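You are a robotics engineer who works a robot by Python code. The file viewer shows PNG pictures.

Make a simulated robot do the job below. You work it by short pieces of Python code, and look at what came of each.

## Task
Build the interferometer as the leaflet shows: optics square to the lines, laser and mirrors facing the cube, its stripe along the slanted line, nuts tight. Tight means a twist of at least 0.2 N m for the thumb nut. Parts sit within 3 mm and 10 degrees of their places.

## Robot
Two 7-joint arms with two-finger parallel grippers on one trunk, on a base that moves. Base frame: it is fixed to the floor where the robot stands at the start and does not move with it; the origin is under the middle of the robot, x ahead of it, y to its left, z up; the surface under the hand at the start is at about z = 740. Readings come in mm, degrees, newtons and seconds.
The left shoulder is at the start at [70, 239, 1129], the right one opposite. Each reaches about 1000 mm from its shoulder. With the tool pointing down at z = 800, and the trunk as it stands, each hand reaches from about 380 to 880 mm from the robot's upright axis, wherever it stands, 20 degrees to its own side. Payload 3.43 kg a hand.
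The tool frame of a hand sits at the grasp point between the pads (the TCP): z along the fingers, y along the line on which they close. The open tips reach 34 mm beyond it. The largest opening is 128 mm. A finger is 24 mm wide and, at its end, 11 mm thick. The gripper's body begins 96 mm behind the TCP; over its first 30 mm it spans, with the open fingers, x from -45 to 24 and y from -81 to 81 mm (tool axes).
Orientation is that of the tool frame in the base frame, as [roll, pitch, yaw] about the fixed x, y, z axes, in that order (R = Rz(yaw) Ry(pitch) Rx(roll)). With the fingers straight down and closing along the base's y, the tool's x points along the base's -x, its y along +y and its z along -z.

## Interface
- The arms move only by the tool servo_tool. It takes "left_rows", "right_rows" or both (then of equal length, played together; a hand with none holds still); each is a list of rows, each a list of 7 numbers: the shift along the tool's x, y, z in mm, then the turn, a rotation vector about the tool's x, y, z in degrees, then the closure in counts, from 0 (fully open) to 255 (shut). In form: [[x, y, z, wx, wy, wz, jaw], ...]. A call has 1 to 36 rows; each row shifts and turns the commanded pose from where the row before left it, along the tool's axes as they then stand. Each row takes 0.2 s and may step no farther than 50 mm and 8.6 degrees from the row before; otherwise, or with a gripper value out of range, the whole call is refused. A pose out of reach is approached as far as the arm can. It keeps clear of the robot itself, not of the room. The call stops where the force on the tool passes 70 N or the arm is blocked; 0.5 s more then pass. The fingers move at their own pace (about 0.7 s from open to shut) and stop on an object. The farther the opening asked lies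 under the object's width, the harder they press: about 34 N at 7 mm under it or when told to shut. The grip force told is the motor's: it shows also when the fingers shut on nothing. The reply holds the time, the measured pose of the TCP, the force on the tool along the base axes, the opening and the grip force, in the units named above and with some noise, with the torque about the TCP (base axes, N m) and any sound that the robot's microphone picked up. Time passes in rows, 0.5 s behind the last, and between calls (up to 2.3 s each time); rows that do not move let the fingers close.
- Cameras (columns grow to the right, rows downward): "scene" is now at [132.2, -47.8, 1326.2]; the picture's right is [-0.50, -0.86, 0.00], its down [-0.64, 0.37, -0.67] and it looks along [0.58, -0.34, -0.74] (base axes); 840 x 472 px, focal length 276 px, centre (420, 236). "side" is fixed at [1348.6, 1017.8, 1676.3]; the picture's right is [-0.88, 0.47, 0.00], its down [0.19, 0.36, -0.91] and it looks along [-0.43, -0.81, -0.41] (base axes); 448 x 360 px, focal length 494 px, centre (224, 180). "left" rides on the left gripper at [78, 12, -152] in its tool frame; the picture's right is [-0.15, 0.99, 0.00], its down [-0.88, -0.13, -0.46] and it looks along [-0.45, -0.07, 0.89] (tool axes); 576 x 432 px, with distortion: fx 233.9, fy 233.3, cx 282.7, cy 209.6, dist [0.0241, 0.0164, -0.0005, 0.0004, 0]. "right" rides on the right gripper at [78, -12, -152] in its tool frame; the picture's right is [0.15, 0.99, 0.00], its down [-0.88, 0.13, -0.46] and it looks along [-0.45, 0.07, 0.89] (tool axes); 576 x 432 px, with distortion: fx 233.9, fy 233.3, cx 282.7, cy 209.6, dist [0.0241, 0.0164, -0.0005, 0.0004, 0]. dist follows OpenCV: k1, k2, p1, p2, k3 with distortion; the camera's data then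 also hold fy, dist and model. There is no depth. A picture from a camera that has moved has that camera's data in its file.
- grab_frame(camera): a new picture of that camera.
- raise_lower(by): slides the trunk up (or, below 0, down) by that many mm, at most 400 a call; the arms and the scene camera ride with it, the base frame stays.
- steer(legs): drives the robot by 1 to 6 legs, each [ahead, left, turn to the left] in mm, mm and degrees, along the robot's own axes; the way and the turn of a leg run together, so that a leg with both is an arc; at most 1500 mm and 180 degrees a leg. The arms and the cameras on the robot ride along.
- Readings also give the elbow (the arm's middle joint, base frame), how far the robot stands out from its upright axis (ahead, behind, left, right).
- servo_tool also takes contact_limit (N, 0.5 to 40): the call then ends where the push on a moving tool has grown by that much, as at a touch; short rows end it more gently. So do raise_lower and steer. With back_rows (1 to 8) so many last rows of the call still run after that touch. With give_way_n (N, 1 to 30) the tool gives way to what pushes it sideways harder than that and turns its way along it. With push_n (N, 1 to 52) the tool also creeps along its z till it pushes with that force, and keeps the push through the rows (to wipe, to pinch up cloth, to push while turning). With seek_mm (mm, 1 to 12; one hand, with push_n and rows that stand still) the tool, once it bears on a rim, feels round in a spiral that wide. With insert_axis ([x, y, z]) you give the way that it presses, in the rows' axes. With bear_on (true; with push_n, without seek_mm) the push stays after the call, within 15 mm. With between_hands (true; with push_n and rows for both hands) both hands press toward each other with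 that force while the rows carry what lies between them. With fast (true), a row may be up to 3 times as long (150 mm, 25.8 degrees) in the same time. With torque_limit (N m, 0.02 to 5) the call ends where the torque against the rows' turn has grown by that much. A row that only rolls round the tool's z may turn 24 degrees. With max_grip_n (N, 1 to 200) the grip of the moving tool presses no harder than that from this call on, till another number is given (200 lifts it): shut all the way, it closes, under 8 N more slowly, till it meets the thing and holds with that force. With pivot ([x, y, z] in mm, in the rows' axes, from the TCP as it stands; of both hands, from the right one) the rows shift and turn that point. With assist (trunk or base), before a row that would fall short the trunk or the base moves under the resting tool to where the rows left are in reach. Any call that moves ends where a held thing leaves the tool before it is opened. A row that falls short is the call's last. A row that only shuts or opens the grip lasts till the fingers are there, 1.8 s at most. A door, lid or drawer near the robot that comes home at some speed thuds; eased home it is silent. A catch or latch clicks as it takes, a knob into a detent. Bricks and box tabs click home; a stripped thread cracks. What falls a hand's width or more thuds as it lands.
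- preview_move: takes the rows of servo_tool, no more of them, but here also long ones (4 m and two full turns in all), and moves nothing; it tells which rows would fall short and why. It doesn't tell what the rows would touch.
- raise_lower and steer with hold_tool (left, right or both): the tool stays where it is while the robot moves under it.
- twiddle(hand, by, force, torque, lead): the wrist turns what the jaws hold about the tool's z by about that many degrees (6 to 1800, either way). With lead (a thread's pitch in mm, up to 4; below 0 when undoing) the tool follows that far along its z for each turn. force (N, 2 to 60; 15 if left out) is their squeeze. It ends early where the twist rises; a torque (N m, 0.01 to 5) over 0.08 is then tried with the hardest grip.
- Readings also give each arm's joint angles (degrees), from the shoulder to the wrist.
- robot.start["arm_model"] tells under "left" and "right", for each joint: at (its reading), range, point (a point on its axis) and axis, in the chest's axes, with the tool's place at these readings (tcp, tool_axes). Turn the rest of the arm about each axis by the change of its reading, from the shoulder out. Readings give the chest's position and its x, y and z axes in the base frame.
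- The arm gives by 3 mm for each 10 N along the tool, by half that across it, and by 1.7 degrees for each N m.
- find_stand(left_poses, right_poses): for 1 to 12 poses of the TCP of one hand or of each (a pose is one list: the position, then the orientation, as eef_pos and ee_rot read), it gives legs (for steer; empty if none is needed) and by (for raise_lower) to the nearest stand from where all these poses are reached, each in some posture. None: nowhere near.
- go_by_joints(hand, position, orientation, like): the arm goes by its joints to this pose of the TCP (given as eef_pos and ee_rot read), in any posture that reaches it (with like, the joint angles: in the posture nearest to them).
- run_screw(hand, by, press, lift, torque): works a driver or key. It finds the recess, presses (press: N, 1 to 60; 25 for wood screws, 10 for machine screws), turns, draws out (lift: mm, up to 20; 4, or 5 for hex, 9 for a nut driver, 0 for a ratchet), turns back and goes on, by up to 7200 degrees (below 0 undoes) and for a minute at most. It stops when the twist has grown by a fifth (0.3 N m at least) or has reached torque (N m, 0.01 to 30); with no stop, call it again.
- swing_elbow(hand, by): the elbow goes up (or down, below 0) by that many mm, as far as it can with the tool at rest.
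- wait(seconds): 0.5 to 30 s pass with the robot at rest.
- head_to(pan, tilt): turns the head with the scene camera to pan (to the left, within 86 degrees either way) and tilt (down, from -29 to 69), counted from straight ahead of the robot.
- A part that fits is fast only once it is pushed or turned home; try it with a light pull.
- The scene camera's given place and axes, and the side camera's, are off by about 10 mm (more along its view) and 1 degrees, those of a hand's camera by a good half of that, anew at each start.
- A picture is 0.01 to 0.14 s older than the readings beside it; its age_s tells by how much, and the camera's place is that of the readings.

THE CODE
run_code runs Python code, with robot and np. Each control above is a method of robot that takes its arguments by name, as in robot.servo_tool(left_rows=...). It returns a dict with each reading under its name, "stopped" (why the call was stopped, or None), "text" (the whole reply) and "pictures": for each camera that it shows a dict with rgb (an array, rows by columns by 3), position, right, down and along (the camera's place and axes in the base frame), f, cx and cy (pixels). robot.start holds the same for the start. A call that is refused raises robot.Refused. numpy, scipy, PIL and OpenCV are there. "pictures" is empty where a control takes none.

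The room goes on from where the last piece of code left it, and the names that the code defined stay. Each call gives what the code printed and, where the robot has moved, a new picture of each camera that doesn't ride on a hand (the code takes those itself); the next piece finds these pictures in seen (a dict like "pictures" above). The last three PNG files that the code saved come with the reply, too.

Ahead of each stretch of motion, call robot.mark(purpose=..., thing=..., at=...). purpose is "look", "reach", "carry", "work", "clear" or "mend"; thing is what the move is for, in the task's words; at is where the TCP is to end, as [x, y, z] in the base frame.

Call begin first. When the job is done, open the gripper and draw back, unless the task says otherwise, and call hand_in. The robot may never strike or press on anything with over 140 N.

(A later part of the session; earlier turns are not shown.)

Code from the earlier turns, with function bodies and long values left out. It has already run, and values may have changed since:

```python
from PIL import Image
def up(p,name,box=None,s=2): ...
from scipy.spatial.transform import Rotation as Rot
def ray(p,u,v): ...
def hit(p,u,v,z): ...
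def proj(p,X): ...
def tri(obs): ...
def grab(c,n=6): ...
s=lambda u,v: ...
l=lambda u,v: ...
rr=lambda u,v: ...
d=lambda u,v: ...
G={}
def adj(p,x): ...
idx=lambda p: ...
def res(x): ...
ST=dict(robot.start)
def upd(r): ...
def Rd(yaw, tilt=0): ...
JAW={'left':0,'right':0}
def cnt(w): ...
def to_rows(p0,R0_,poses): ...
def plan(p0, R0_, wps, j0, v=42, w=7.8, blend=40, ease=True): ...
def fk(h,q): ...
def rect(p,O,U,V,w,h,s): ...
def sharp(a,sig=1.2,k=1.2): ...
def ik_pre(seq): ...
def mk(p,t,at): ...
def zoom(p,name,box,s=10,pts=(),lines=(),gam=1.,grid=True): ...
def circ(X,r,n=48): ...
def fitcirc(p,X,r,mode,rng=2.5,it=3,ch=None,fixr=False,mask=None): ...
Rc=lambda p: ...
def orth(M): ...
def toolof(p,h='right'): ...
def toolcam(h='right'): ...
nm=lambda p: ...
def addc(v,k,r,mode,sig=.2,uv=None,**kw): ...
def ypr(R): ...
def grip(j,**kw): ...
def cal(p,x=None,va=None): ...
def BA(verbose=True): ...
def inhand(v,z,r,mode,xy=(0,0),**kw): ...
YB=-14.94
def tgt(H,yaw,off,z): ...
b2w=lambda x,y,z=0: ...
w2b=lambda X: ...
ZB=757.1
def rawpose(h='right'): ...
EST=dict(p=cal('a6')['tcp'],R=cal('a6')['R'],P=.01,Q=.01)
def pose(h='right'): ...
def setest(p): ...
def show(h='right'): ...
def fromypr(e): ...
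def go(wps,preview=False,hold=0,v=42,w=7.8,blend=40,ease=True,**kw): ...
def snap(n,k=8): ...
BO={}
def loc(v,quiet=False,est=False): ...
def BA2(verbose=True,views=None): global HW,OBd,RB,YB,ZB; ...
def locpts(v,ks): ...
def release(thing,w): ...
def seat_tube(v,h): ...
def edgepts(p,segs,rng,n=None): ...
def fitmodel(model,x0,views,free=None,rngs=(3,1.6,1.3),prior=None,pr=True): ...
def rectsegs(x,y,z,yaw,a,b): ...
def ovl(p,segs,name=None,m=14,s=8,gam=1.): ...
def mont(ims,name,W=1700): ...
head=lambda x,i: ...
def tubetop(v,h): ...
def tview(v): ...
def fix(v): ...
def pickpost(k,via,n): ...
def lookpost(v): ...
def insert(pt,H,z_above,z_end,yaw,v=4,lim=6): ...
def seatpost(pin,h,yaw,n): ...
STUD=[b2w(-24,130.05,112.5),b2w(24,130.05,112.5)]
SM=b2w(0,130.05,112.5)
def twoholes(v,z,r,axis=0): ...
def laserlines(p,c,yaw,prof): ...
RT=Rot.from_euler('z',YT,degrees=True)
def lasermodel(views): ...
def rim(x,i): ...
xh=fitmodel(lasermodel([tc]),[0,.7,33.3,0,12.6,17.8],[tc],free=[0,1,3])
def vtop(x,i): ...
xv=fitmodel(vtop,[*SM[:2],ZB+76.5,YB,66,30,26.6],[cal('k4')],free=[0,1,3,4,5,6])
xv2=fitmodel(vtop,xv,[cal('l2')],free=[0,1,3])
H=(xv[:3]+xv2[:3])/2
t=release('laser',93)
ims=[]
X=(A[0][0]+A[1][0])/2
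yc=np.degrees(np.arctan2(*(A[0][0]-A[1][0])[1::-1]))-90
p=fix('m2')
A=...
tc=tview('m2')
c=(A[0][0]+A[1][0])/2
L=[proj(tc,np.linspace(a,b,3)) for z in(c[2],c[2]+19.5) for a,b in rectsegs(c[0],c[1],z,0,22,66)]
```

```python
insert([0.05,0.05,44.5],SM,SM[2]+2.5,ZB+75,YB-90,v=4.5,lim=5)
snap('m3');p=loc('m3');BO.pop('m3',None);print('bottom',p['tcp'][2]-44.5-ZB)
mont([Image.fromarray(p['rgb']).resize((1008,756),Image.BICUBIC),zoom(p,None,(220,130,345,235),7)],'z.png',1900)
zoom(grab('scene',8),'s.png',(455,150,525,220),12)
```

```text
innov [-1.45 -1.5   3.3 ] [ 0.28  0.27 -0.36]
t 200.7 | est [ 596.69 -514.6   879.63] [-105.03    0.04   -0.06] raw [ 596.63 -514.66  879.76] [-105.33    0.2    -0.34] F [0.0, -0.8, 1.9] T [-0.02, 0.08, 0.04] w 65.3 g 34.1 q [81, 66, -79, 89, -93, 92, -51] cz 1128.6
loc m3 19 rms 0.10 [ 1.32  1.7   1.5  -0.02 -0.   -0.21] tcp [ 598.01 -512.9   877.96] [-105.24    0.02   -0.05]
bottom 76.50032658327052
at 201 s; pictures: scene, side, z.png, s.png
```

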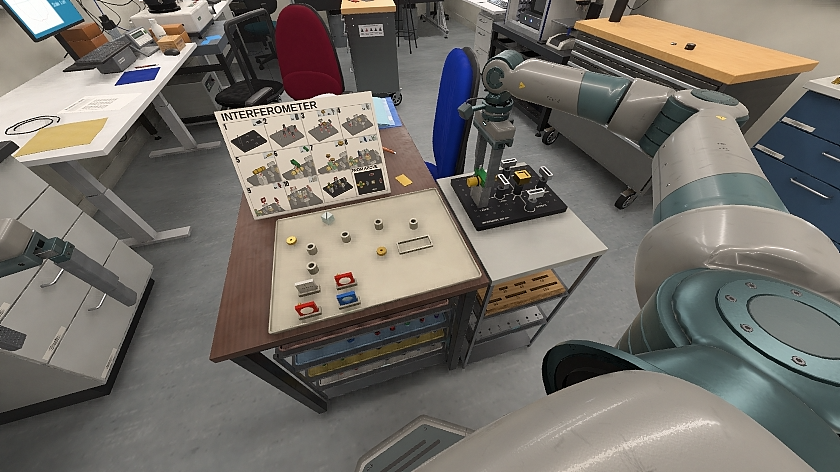

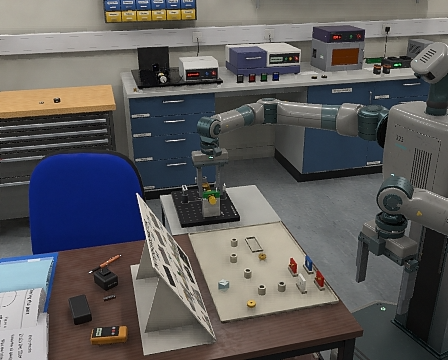

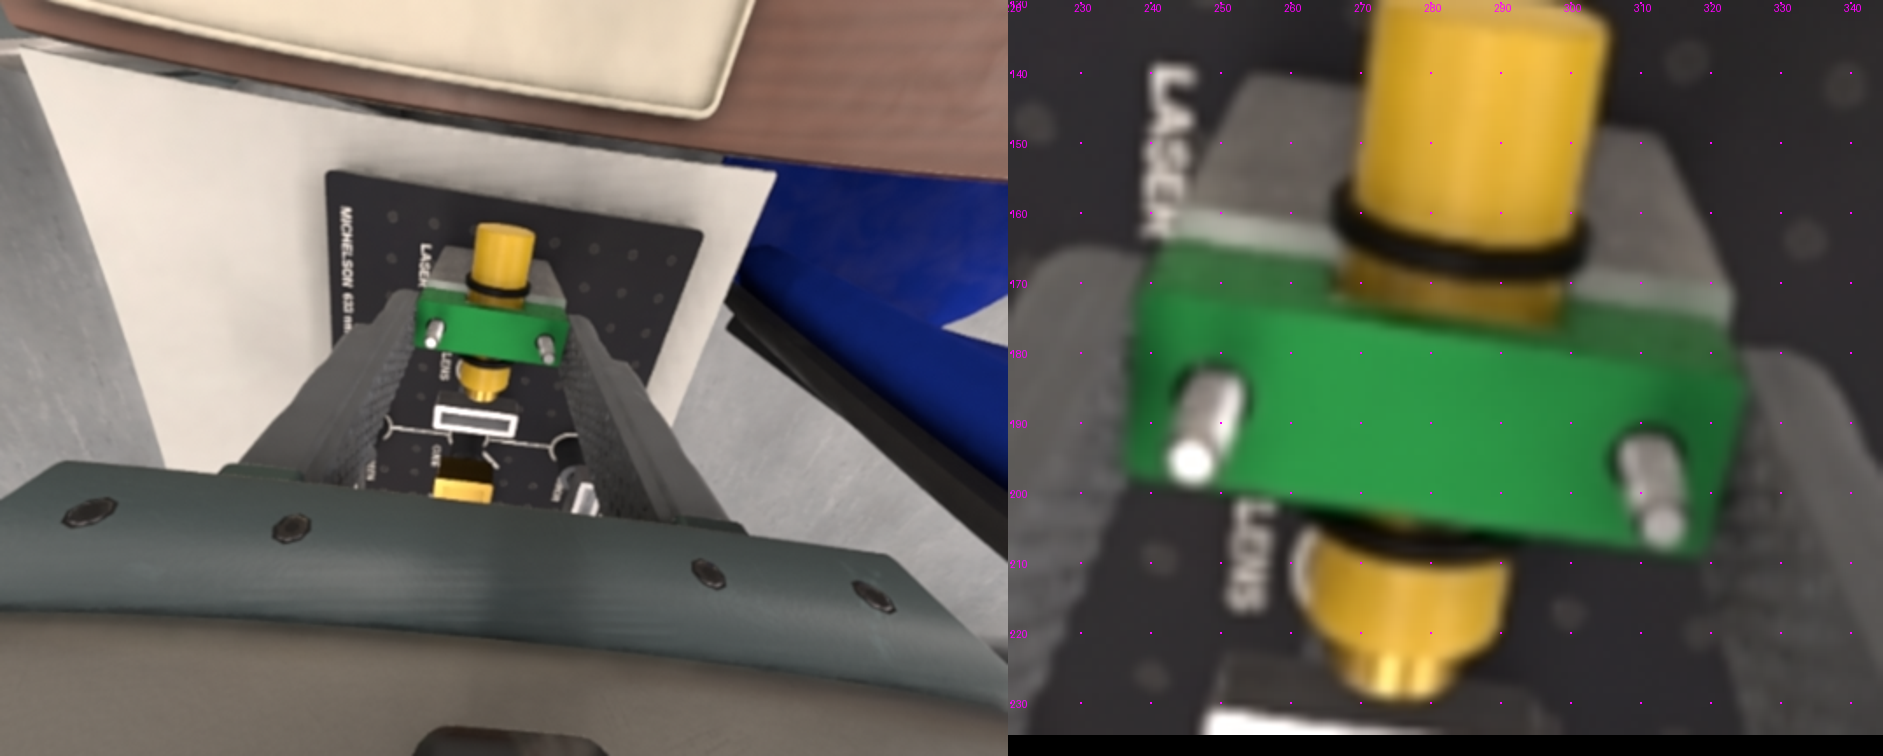

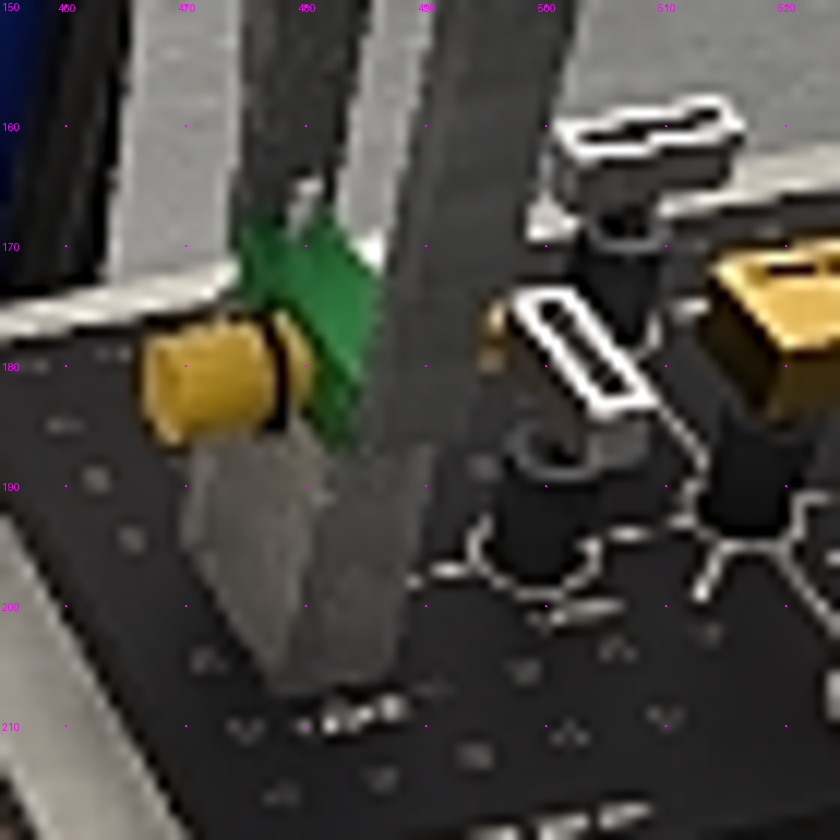

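```python
EST['p'][:2]=cal('m3')['tcp'][:2]
t=release('clamp',78);snap('m4');loc('m4')
NUT={}
ims=[]
for k,vs in dict(n1=['a2','b1','d1','f1','l1','m1','m1g','g1','h1'],n2=['e1','e1g','f1','f1g','l1','j1']).items():
    o=[]
    for v in vs:
        p=cal(v);u=proj(p,G[k])[0]
        if not(20<u[0]<556 and 20<u[1]<300):continue
        X,r,e,uv=fitcirc(p,np.r_[G[k][:2],753.5],2.9,1,rng=2.6);print(k,v,X,round(r,2),round(e,2))
        if e<.12 and abs(r-2.9)<.4:o.append((p,*uv))
    NUT[k],e=tri(o);print(NUT[k],e)
    for p,u,v in o[:6]:
        X=hit(p,u,v,NUT[k][2]);u=int(u);v=int(v)
        ims.append(zoom(p,None,(u-26,v-24,u+24,v+22),7,lines=[proj(p,circ(X,13)),proj(p,circ([X[0],X[1],741],13))]))
mont(ims,'z.png',1800)
```

```text
t 201.3 | est [ 598.01 -512.9   876.46] [-105.03    0.04   -0.06] raw [ 597.29 -513.38  876.53] [-105.3     0.06    0.02] F [0.5, 0.0, 0.0] T [0.03, -0.01, 0.0] w 77.4 g 0.1 q [81, 66, -79, 90, -93, 92, -50] cz 1128.5
loc m4 18 rms 0.09 [ 0.28 -0.25  0.28 -0.06 -0.06 -0.24] tcp [ 598.29 -513.15  876.74] [-105.27   -0.      0.01]
n1 a2 [ 577.58 -172.64  753.5 ] 2.92 0.04
n1 b1 [ 577.49 -174.17  753.5 ] 2.82 0.01
n1 d1 [ 577.61 -174.99  753.5 ] 2.63 0.04
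n1 f1 [ 576.69 -175.04  753.5 ] 3.0 0.05
n1 l1 [ 577.75 -174.01  753.5 ] 2.89 0.06
n1 m1 [ 579.58 -173.56  753.5 ] 2.9 0.01
n1 m1g [ 579.28 -172.63  753.5 ] 2.99 0.07
n1 g1 [ 577.33 -173.62  753.5 ] 2.92 0.06
n1 h1 [ 577.1  -172.98  753.5 ] 2.96 0.05
[ 576.98 -174.35  755.16] [0.54, 0.5, 0.71, 0.23, 0.29, 1.01, 0.46, 0.17, 1.22]
n2 e1 [738.14  22.52 753.5 ] 3.0 0.01
n2 e1g [738.19  23.   753.5 ] 3.08 0.04
n2 f1 [738.54  22.57 753.5 ] 2.69 0.05
n2 f1g [738.48  23.87 753.5 ] 2.88 0.09
n2 j1 [739.76  23.01 753.5 ] 2.57 0.05
[738.02  22.74 754.79] [0.19, 0.3, 0.74, 0.52, 0.57]
at 201 s; pictures: scene, side, z.png
```

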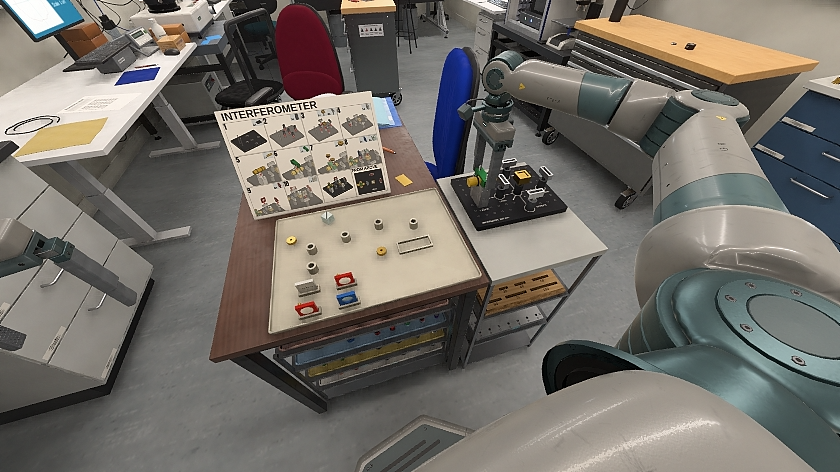

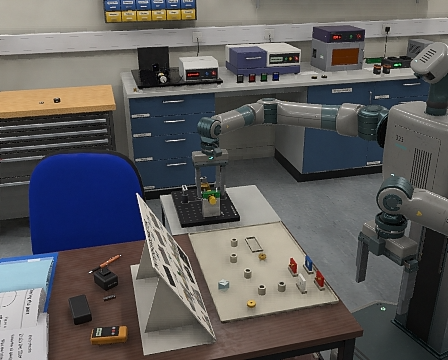

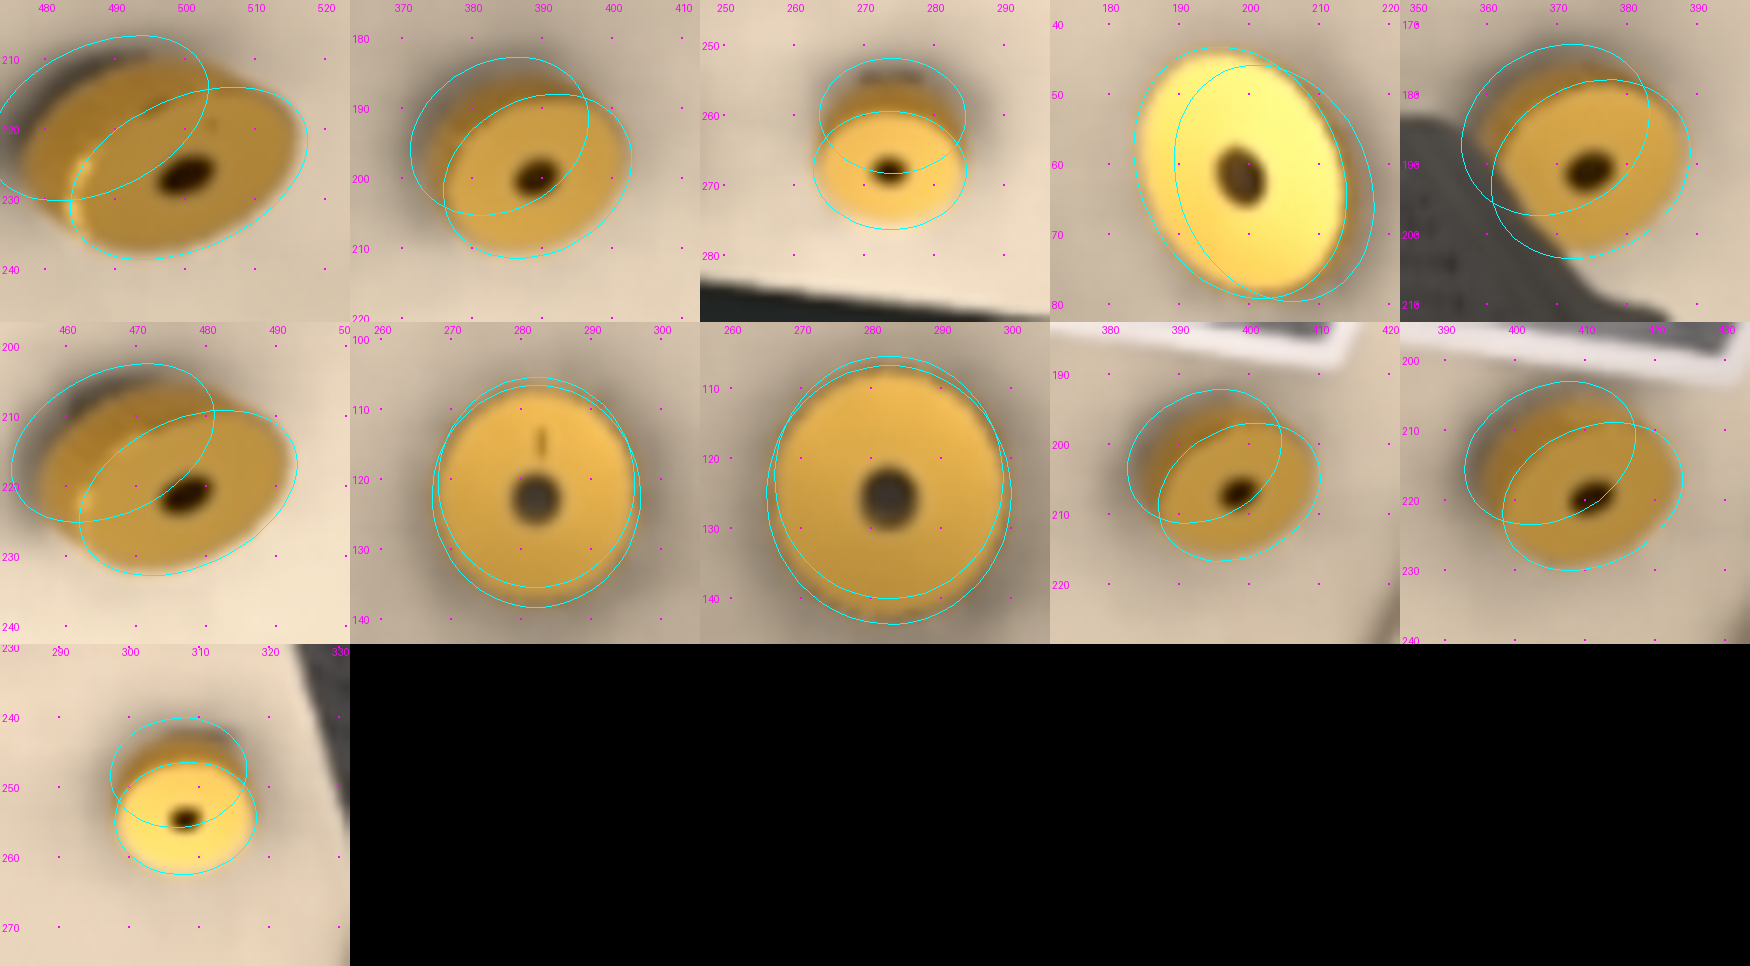

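```python
def picknut(k,via,yaw,n):
    X=NUT[k].copy();X[2]=755;mk('reach','thumb nut',[X[0],X[1],780])
    go(via+[([X[0],X[1],860],Rd(yaw),cnt(42)),([X[0],X[1],803],None)],hold=1,blend=25)
    p=snap(n);X,r,e,_=fitcirc(p,X,2.9,1,rng=2.7);X2,r2,e2,_=fitcirc(p,X,12.7,-1,ch=[1,0,-1],mask=lambda t:np.cos(np.radians(t-yaw))>-.2);print(X,r,e,X2,r2,e2);assert e<.15 and abs(r-2.9)<.4
    go([([X[0],X[1],796],Rd(yaw)),([X[0],X[1],779.8],None)],v=15)
    snap(n+'b');grip(255);snap(n+'g');assert 23<ST['right_grip_width']<28
    print(inhand(n+'b',24.8,2.9,1),inhand(n+'g',24.8,2.9,1));return X
t,R=pose()
X=picknut('n1',[([t[0],t[1],935],None),([590,-420,925],Rd(-85))],-30,'n1')
H=STUD[1];mk('carry','thumb nut',[H[0],H[1],906])
go([([X[0],X[1],850],None),([605,-400,940],Rd(-10)),([H[0],H[1],940],Rd(0)),([H[0],H[1],914],None)],hold=2,blend=25)
p=fix('n2');print(inhand('n2',24.8,2.9,1))
mont([Image.fromarray(p['rgb']).resize((1008,756),Image.BICUBIC),zoom(p,None,(235,130,330,225),8,pts=proj(p,STUD))],'z.png',1900)
```

```text
innov [-0.4   0.56  2.39] [ 0.16  0.02 -0.31]
t 204.8 | est [ 576.7  -173.96  804.67] [-30.07   0.02   0.03] raw [ 576.59 -173.79  805.39] [-30.31   0.1    0.12] F [-0.3, -0.6, 0.1] T [-0.02, 0.01, 0.01] w 43.6 g 0.0 q [77, 37, -85, 107, -100, 89, -80] cz 1128.2
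[ 577.53 -174.69  755.  ] 3.014680147787644 0.04941185869510467 [ 577.26 -174.49  755.  ] 12.486080902183994 0.0508730770091379
innov [-1.    0.45 -0.09] [ 0.18  0.16 -0.32]
t 206.0 | est [ 577.1  -174.5   779.76] [-30.06   0.04   0.01] raw [ 576.53 -174.24  779.71] [-30.32   0.23   0.08] F [-0.1, 0.1, 0.9] T [-0.02, 0.01, -0.03] w 43.6 g 0.1 q [75, 37, -86, 105, -102, 87, -81] cz 1128.2
t 206.6 | est [ 577.1  -174.5   779.76] [-30.06   0.04   0.01] raw [ 578.84 -174.14  779.  ] [-30.24   0.23   0.07] F [0.1, 0.6, -0.1] T [-0.01, 0.01, -0.01] w 24.7 g 34.0 q [75, 37, -86, 105, -102, 87, -81] cz 1128.2
(array([ 0.28, -0.54, 24.8 ]), np.float64(3.0967914778108514), 0.04643875242856588, array([279.42, 190.7 ])) (array([ 0.16, -0.1 , 24.8 ]), np.float64(3.0396309952803042), 0.04592620057475094, array([279.96, 190.91]))
innov [ 0.95  0.54 -0.89] [0.09 0.3  0.06]
t 210.5 | est [ 621.94 -518.98  913.43] [0.01 0.07 0.02] raw [ 622.28 -518.78  913.11] [0.06 0.3  0.09] F [-0.1, 0.2, -0.4] T [-0.04, 0.0, 0.02] w 24.7 g 33.9 q [85, 62, -79, 84, -92, 96, -159] cz 1130.0
loc n2 30 rms 0.11 [ 0.08 -1.09  0.12  0.03  0.21  0.01] tcp [ 622.02 -520.07  913.55] [0.03 0.29 0.05]
(array([ 0.08, -0.16, 24.8 ]), np.float64(2.973332304717917), 0.04256860555366604, array([279.87, 190.99]))
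at 210 s; pictures: scene, side, z.png
```

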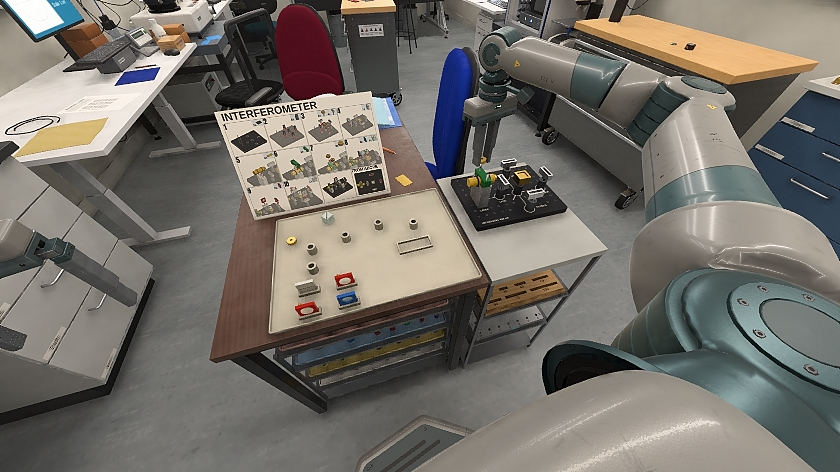

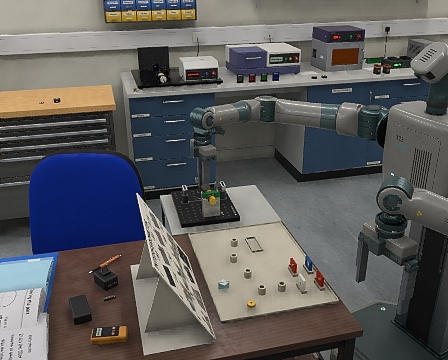

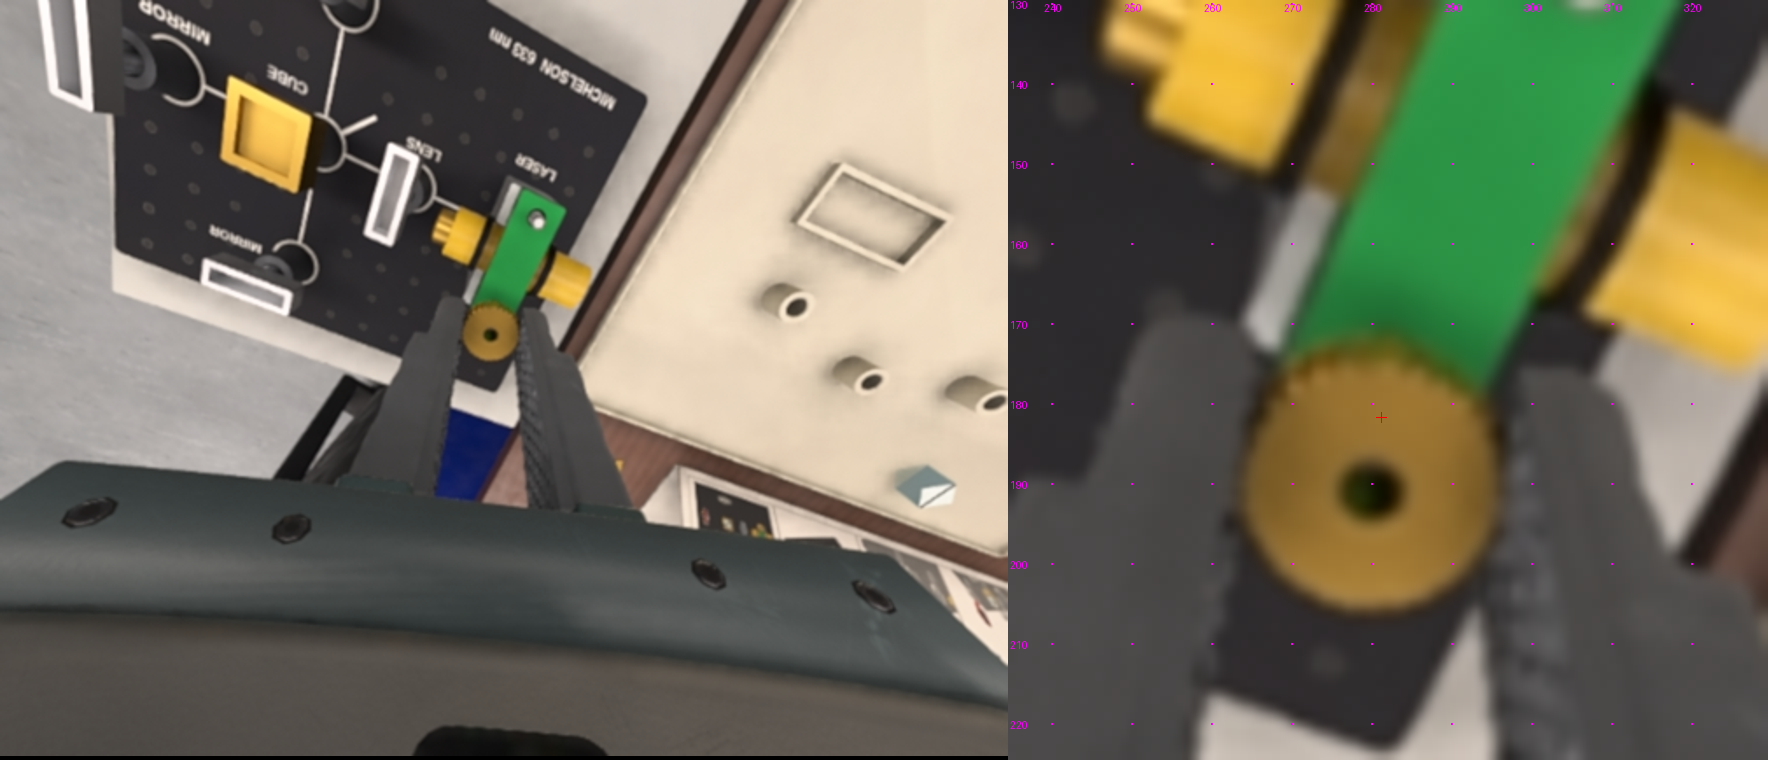

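```python
print(fitcirc(p,STUD[0],2.1,-1,rng=1.2)[0]-STUD[0])
insert([.15,-.08,38.8],H,H[2]+2,H[2]-7,0,v=1.5,lim=3)
snap('n3');p=loc('n3');BO.pop('n3',None);b=p['tcp']+p['R'].apply([.15,-.08,38.8]);print('bottom-stud',b-H,inhand('n3',24.8,2.9,1));print(ST['text'].split('\n')[-1])
zoom(p,'z.png',(235,130,330,225),8)
```

```text
[0.25 0.31 0.  ]
innov [-0.14 -0.08 -0.06] [ 0.33 -0.39 -0.07]
t 212.9 | est [ 621.47 -519.25  901.26] [-0.01 -0.07  0.06] raw [ 621.34 -519.32  901.2 ] [-0.07 -0.39  0.33] F [0.8, 0.5, -0.4] T [0.01, -0.05, 0.0] w 24.7 g 33.9 q [84, 63, -79, 84, -93, 94, -159] cz 1130.0
loc n3 33 rms 0.12 [-0.08 -0.54  0.08  0.32 -0.19 -0.  ] tcp [ 621.39 -519.79  901.35] [-0.01 -0.26  0.38]
bottom-stud [ 0.08 -0.29 -6.92] (array([ 0.21, -0.09, 24.8 ]), np.float64(2.9836499698702594), 0.005057233081051882, array([279.98, 190.86]))
head pan, tilt: [-30.3, 47.6]
at 213 s; pictures: scene, side, z.png
```

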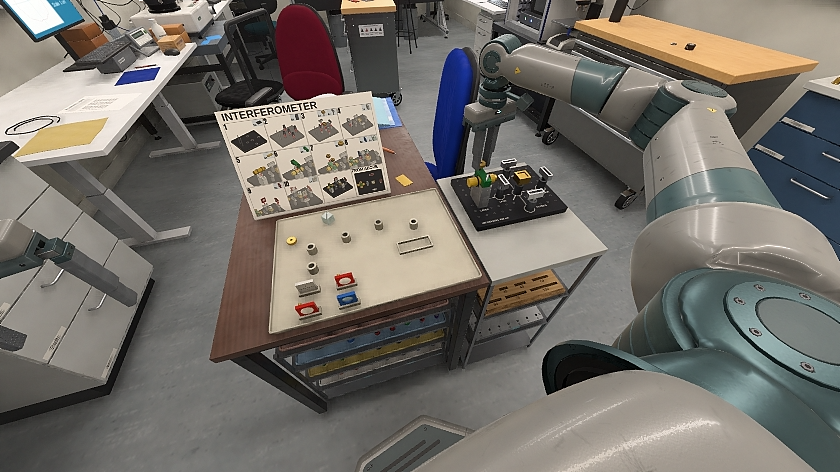

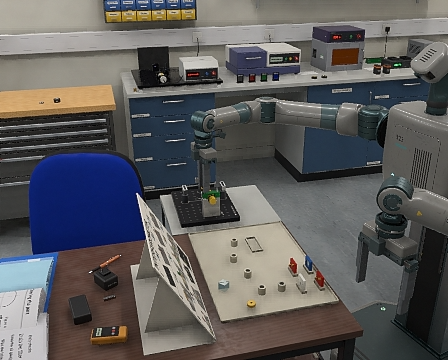

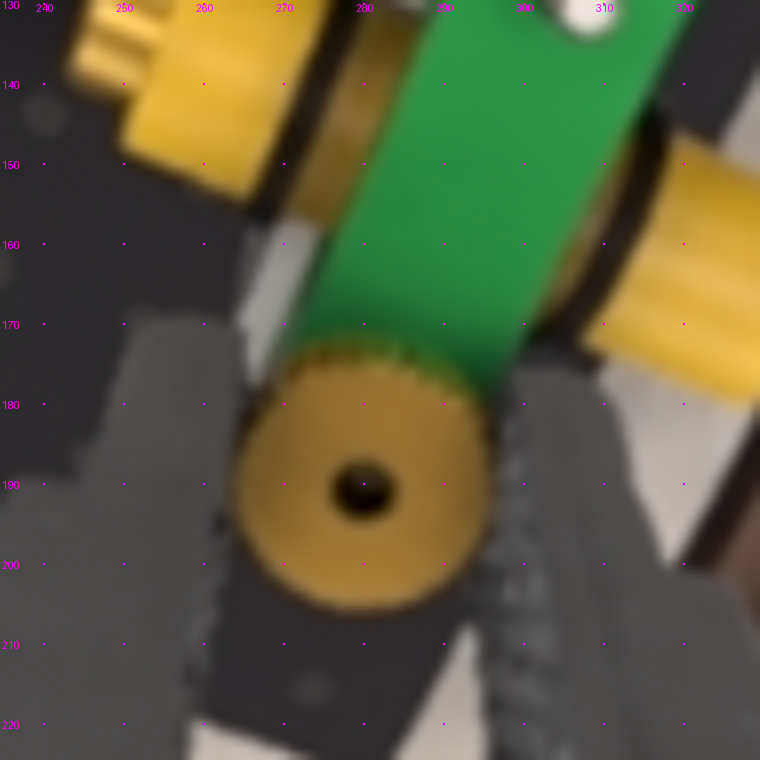

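```python
q=cal('n2');u=proj(q,NUT['n1'])[0].astype(int);print(u)
zoom(grab('scene',8),'s.png',(360,230,410,270),14)
zoom(grab('side',8),'d.png',(245,243,285,273),14)
t,R=pose()
go([(t+[0,.2,-6],R)],v=1.2,contact_limit=3)
snap('n3');p=loc('n3');BO.pop('n3',None);b=p['tcp']+p['R'].apply([.15,-.08,24.8]);print('top-stud',b-H,inhand('n3',24.8,2.9,1))
zoom(p,'z.png',(235,130,330,225),8)
```

```text
[566 154]
innov [0.64 0.88 0.04] [ 0.3  -0.39 -0.03]
t 214.9 | est [ 621.54 -519.01  896.86] [-0.02 -0.12  0.1 ] raw [ 622.11 -518.23  896.89] [-0.05 -0.45  0.36] F [0.9, 2.1, 0.8] T [0.07, -0.03, 0.02] w 24.4 g 34.0 q [83, 63, -79, 84, -93, 93, -159] cz 1130.0
  >> stopped in row 8 (right hand): the force on the tool changed by as much as was asked; the commanded pose now lies on the row's line, as far along as the tool got
loc n3 31 rms 0.10 [ 0.07 -0.39 -0.13  0.39 -0.2   0.04] tcp [ 621.6  -519.4   896.73] [ 0.02 -0.32  0.5 ]
top-stud [0.26 0.06 2.47] (array([ 0.34, -0.1 , 24.8 ]), np.float64(3.3330595242026355), 0.05025085748653213, array([280.  , 190.71]))
at 215 s; pictures: scene, side, s.png, d.png, z.png
```

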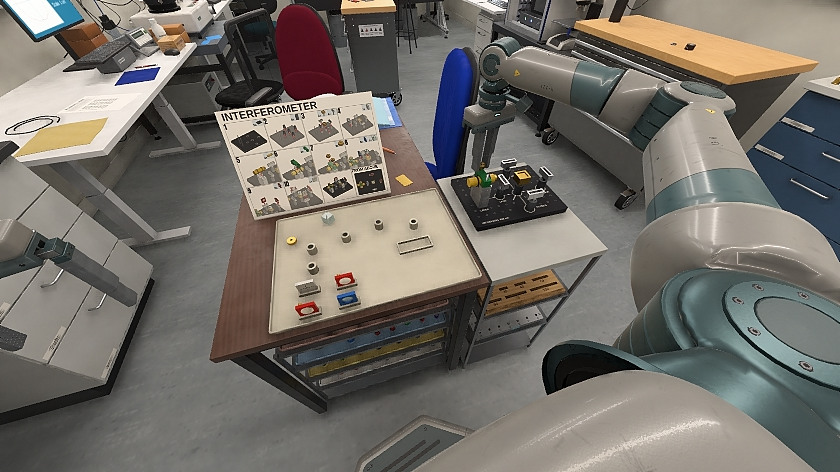

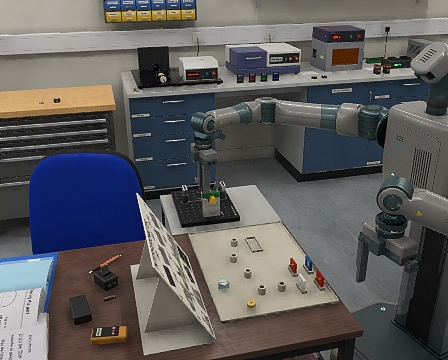

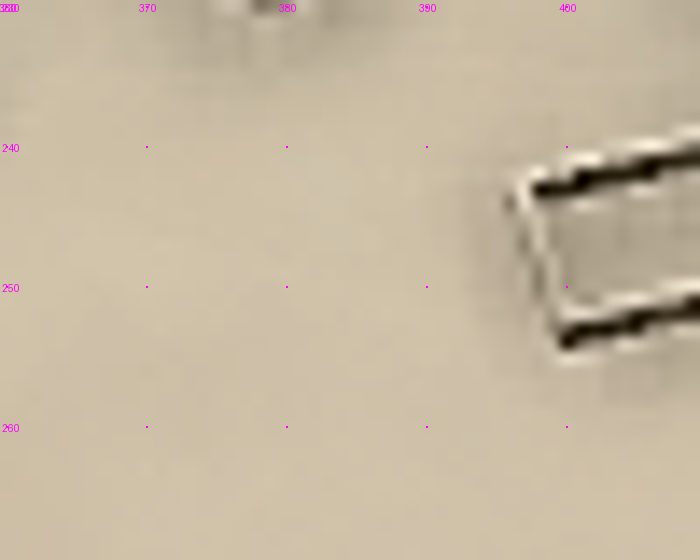

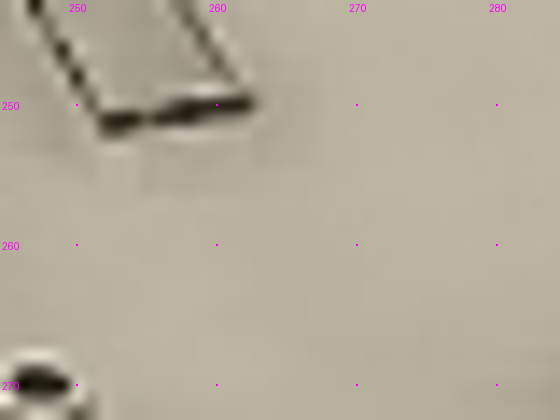

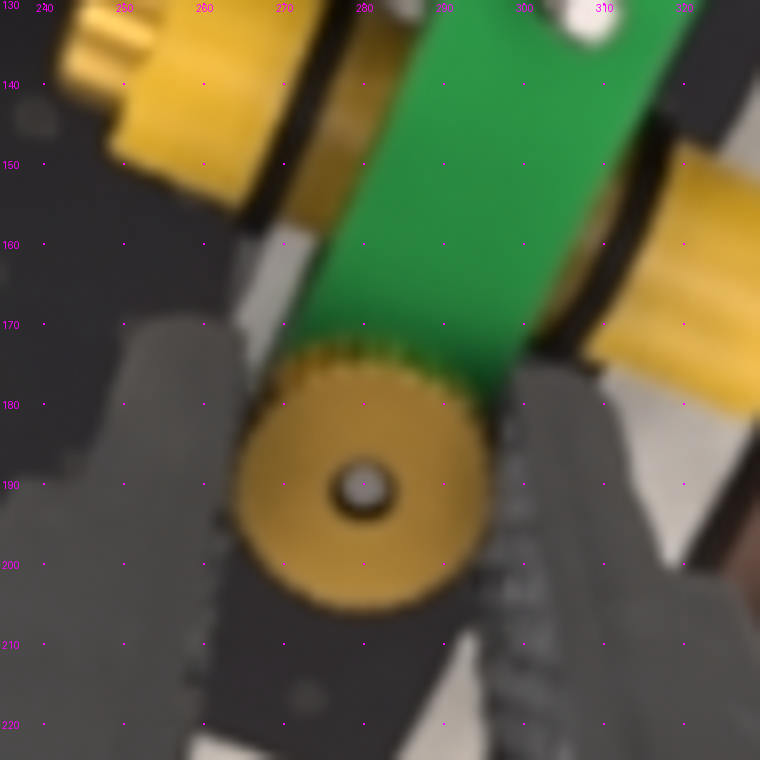

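```python
t,R=pose();mk('work','thumb nut',t+[0,0,-5])
def rawset():
    t,R=rawpose();EST.update(p=t,R=R,P=.8,Q=.02)
r=upd(robot.twiddle(hand='right',by=720,force=15,torque=0.35,lead=1.0));rawset();show();JAW['right']=cnt(ST['right_grip_width'])
p=fix('n4');print(inhand('n4',24.8,3,1))
def nutz(v,H):
    p=cal(v);best=None
    for z in(872,868):
        X,r,e,uv=fitcirc(p,np.r_[H[:2],z],12.4,-1,ch=[1,0,-1],rng=2,fixr=True,mask=lambda t:np.cos(np.radians(t-ypr(p['R'])[0]))>-.3)
        o,d=ray(p,*uv);s=(H[:2]-o[:2])@d[:2]/(d[:2]@d[:2]);print('nut top',o+s*d-H,e)
nutz('n3',H);nutz('n4',H)
mont([Image.fromarray(p['rgb']).resize((1008,756),Image.BICUBIC),zoom(p,None,(235,130,330,225),8,pts=proj(p,STUD))],'z.png',1900)
```

```text
t 242.2 | est [ 619.97 -520.19  894.96] [179.63   0.62  -0.58] raw [ 619.97 -520.19  894.96] [179.63   0.62  -0.58] F [0.9, 0.6, 0.3] T [0.0, 0.01, -0.02] w 38.7 g 0.1 q [70, 61, -59, 85, -100, 101, 20] cz 1130.0
  >> fingers rolled: 720.0
  >> strokes: 5
loc n4 32 rms 0.12 [ 2.29  0.47  0.64 -0.08  0.03 -0.01] tcp [ 622.26 -519.72  895.6 ] [179.63   0.58  -0.49]
(array([-0.86, -0.17, 24.8 ]), np.float64(3.3041595848845575), 0.07333664329118528, array([279.67, 192.11]))
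nut top [-0.    0.03  3.33] 0.13561630889028642
nut top [ 0.01 -0.04  4.17] 0.0967244598122754
nut top [-0.    0.04 -0.01] 0.21344300423714202
nut top [ 0.01 -0.07  1.04] 0.1978392012450847
at 242 s; pictures: scene, side, z.png
```

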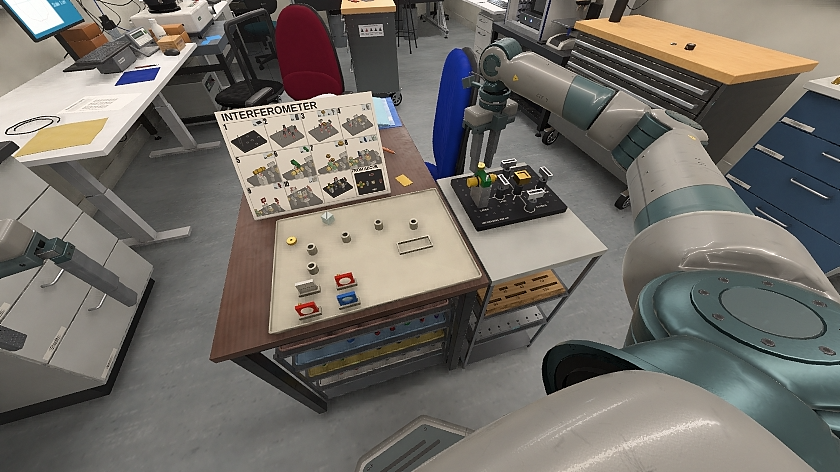

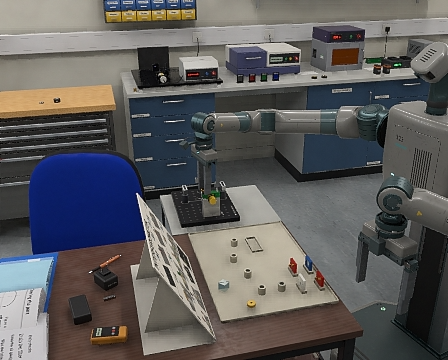

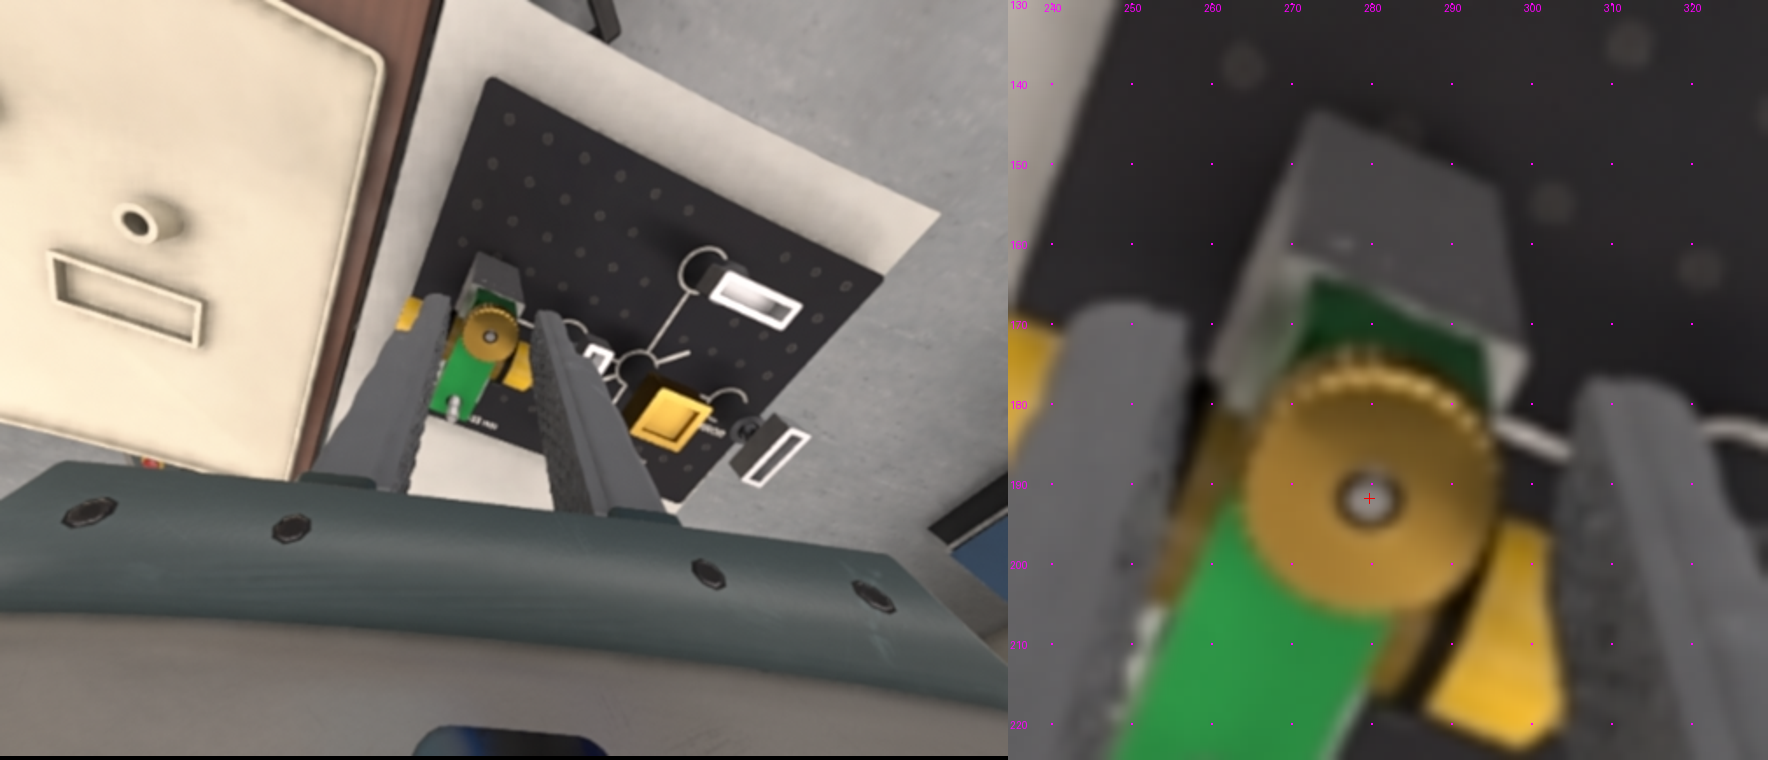

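```python
r=upd(robot.twiddle(hand='right',by=1800,force=15,torque=0.35,lead=1.0));rawset();show();JAW['right']=cnt(ST['right_grip_width'])
p=fix('n5');nutz('n5',H)
mont([Image.fromarray(p['rgb']).resize((1008,756),Image.BICUBIC),zoom(p,None,(235,130,330,225),8,pts=proj(p,STUD))],'z.png',1900)
zoom(grab('scene',8),'s.png',(455,150,525,220),12)
```

```text
t 284.4 | est [ 620.29 -518.6   890.3 ] [162.31   0.83  -0.45] raw [ 620.29 -518.6   890.3 ] [162.31   0.83  -0.45] F [0.3, 1.0, -0.2] T [0.02, -0.01, -0.01] w 39.5 g 0.0 q [66, 60, -52, 85, -103, 103, 37] cz 1130.0
  >> fingers rolled: 732.0
  >> strokes: 8
  >> stopped: the twist at the wrist rose to the torque asked for
loc n5 33 rms 0.10 [ 2.27 -1.15  1.03 -0.04 -0.03 -0.05] tcp [ 622.56 -519.75  891.32] [162.26   0.88  -0.42]
nut top [-0.06 -0.31 -1.93] 0.09969883448983463
nut top [-0.03 -0.15 -1.17] 0.1371959994168339
at 284 s; pictures: scene, side, z.png, s.png
```

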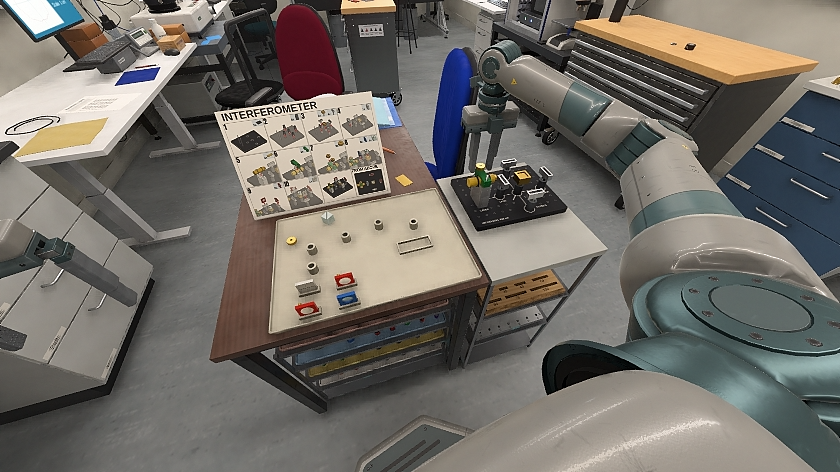

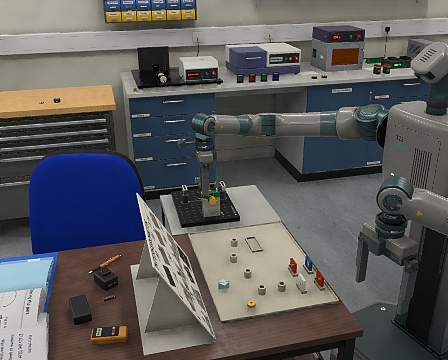

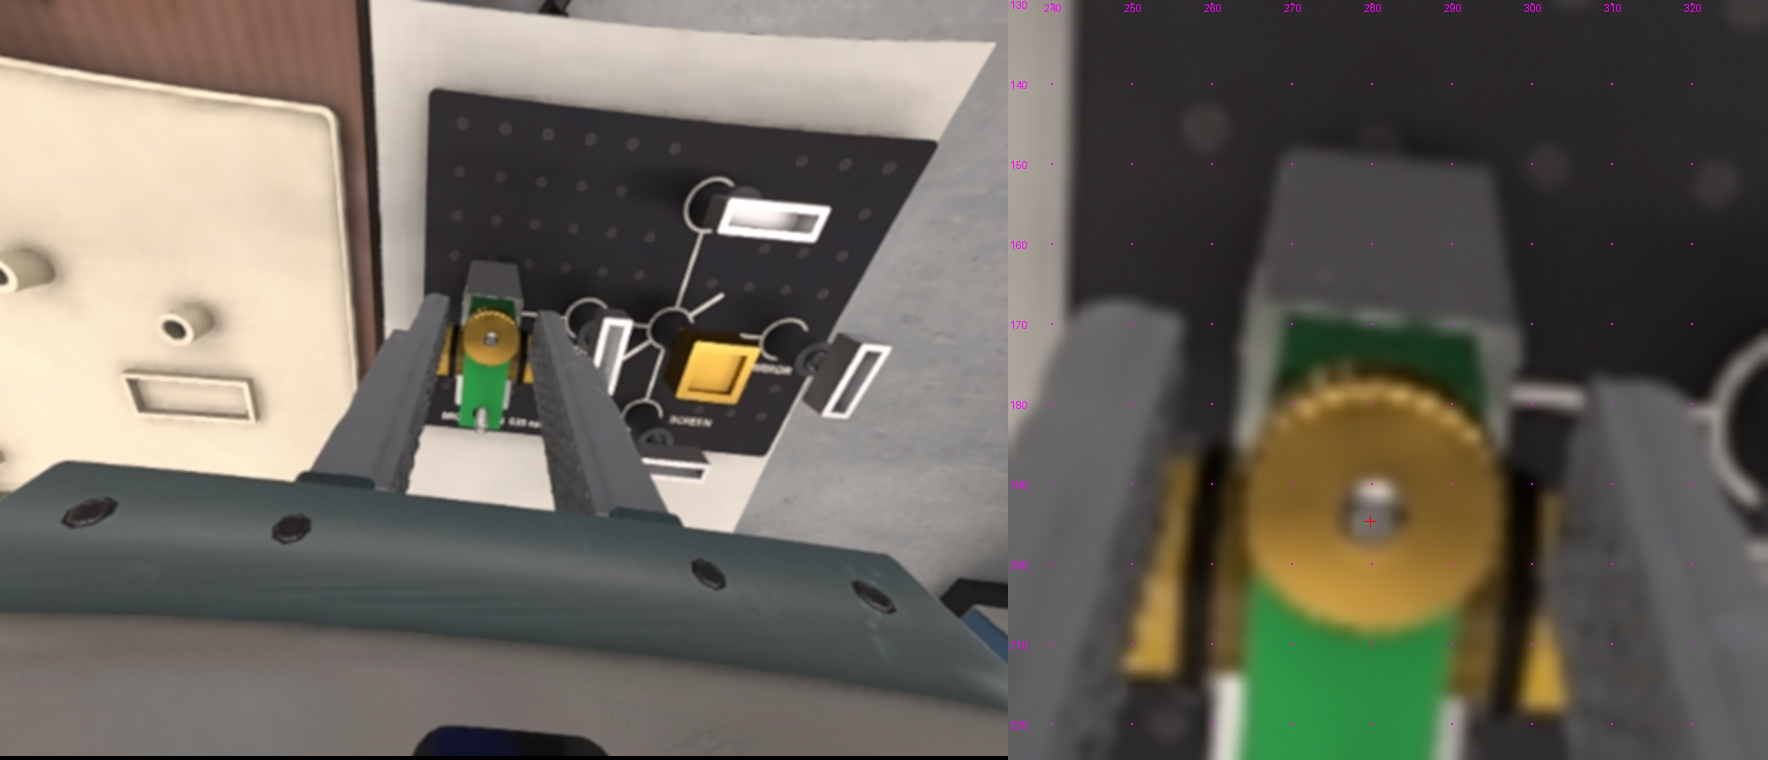

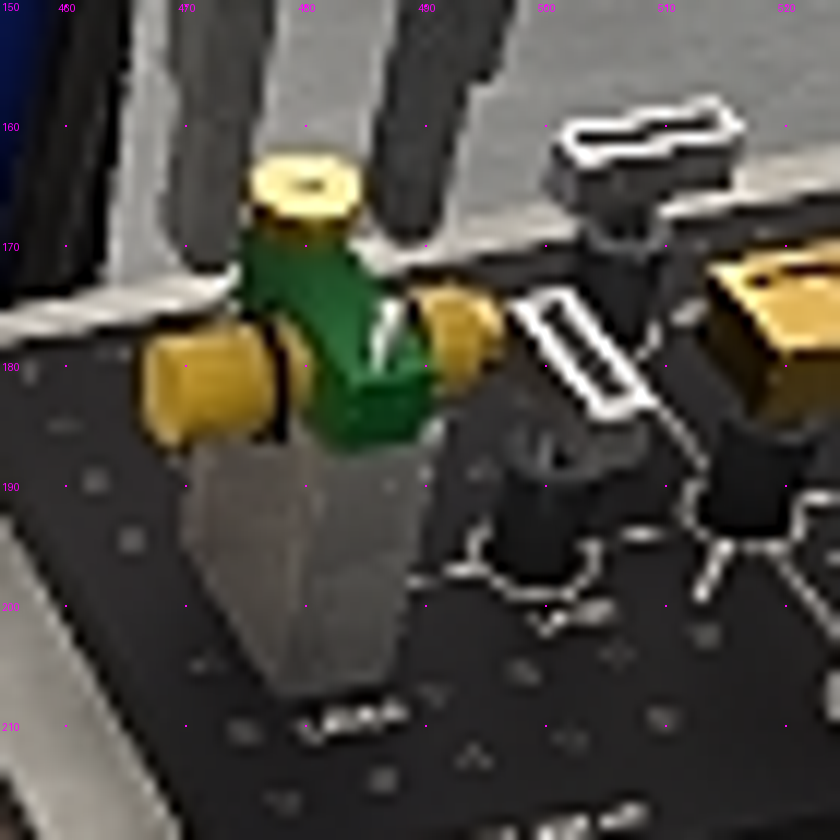

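```python
t,R=pose();y=ypr(R)[0]
mk('work','thumb nut',[H[0],H[1],893.6])
go([([H[0],H[1],893.6],Rd(y),cnt(33))],v=3)
grip(255)
def twist(n,step,lim):
    r=upd(robot.servo_tool(right_rows=[[0,0,0,0,0,step,255]]*n,torque_limit=lim));rawset();show();return r
a=snap('n6')
twist(16,.8,.33)
b=snap('n7')
mont([zoom(a,None,(235,140,330,225),8),zoom(b,None,(235,140,330,225),8)],'z.png')
```

```text
innov [-1.06  1.68 -0.52] [ 0.23 -0.12 -0.03]
t 285.1 | est [ 621.23 -519.16  893.55] [162.25   0.01  -0.04] raw [ 620.27 -517.64  893.08] [162.23   0.05  -0.25] F [0.4, 0.6, 0.3] T [0.02, -0.04, -0.03] w 34.4 g 0.0 q [66, 60, -53, 84, -103, 104, 37] cz 1130.0
t 285.7 | est [ 621.23 -519.16  893.55] [162.25   0.01  -0.04] raw [ 619.15 -519.5   893.91] [162.3   -0.03  -0.13] F [-0.6, 0.1, 0.2] T [0.06, -0.07, -0.02] w 24.2 g 34.5 q [66, 59, -53, 84, -103, 104, 37] cz 1130.0
t 287.0 | est [ 620.38 -518.85  894.46] [161.04  -0.2   -0.08] raw [ 620.38 -518.85  894.46] [161.04  -0.2   -0.08] F [-0.4, -0.2, 1.3] T [0.01, 0.02, -0.07] w 24.2 g 34.4 q [66, 59, -53, 84, -103, 105, 38] cz 1130.0
  >> stopped in row 4 (right hand): the torque grew by the amount asked; the commanded pose is now the measured one
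at 287 s; pictures: scene, side, z.png
```

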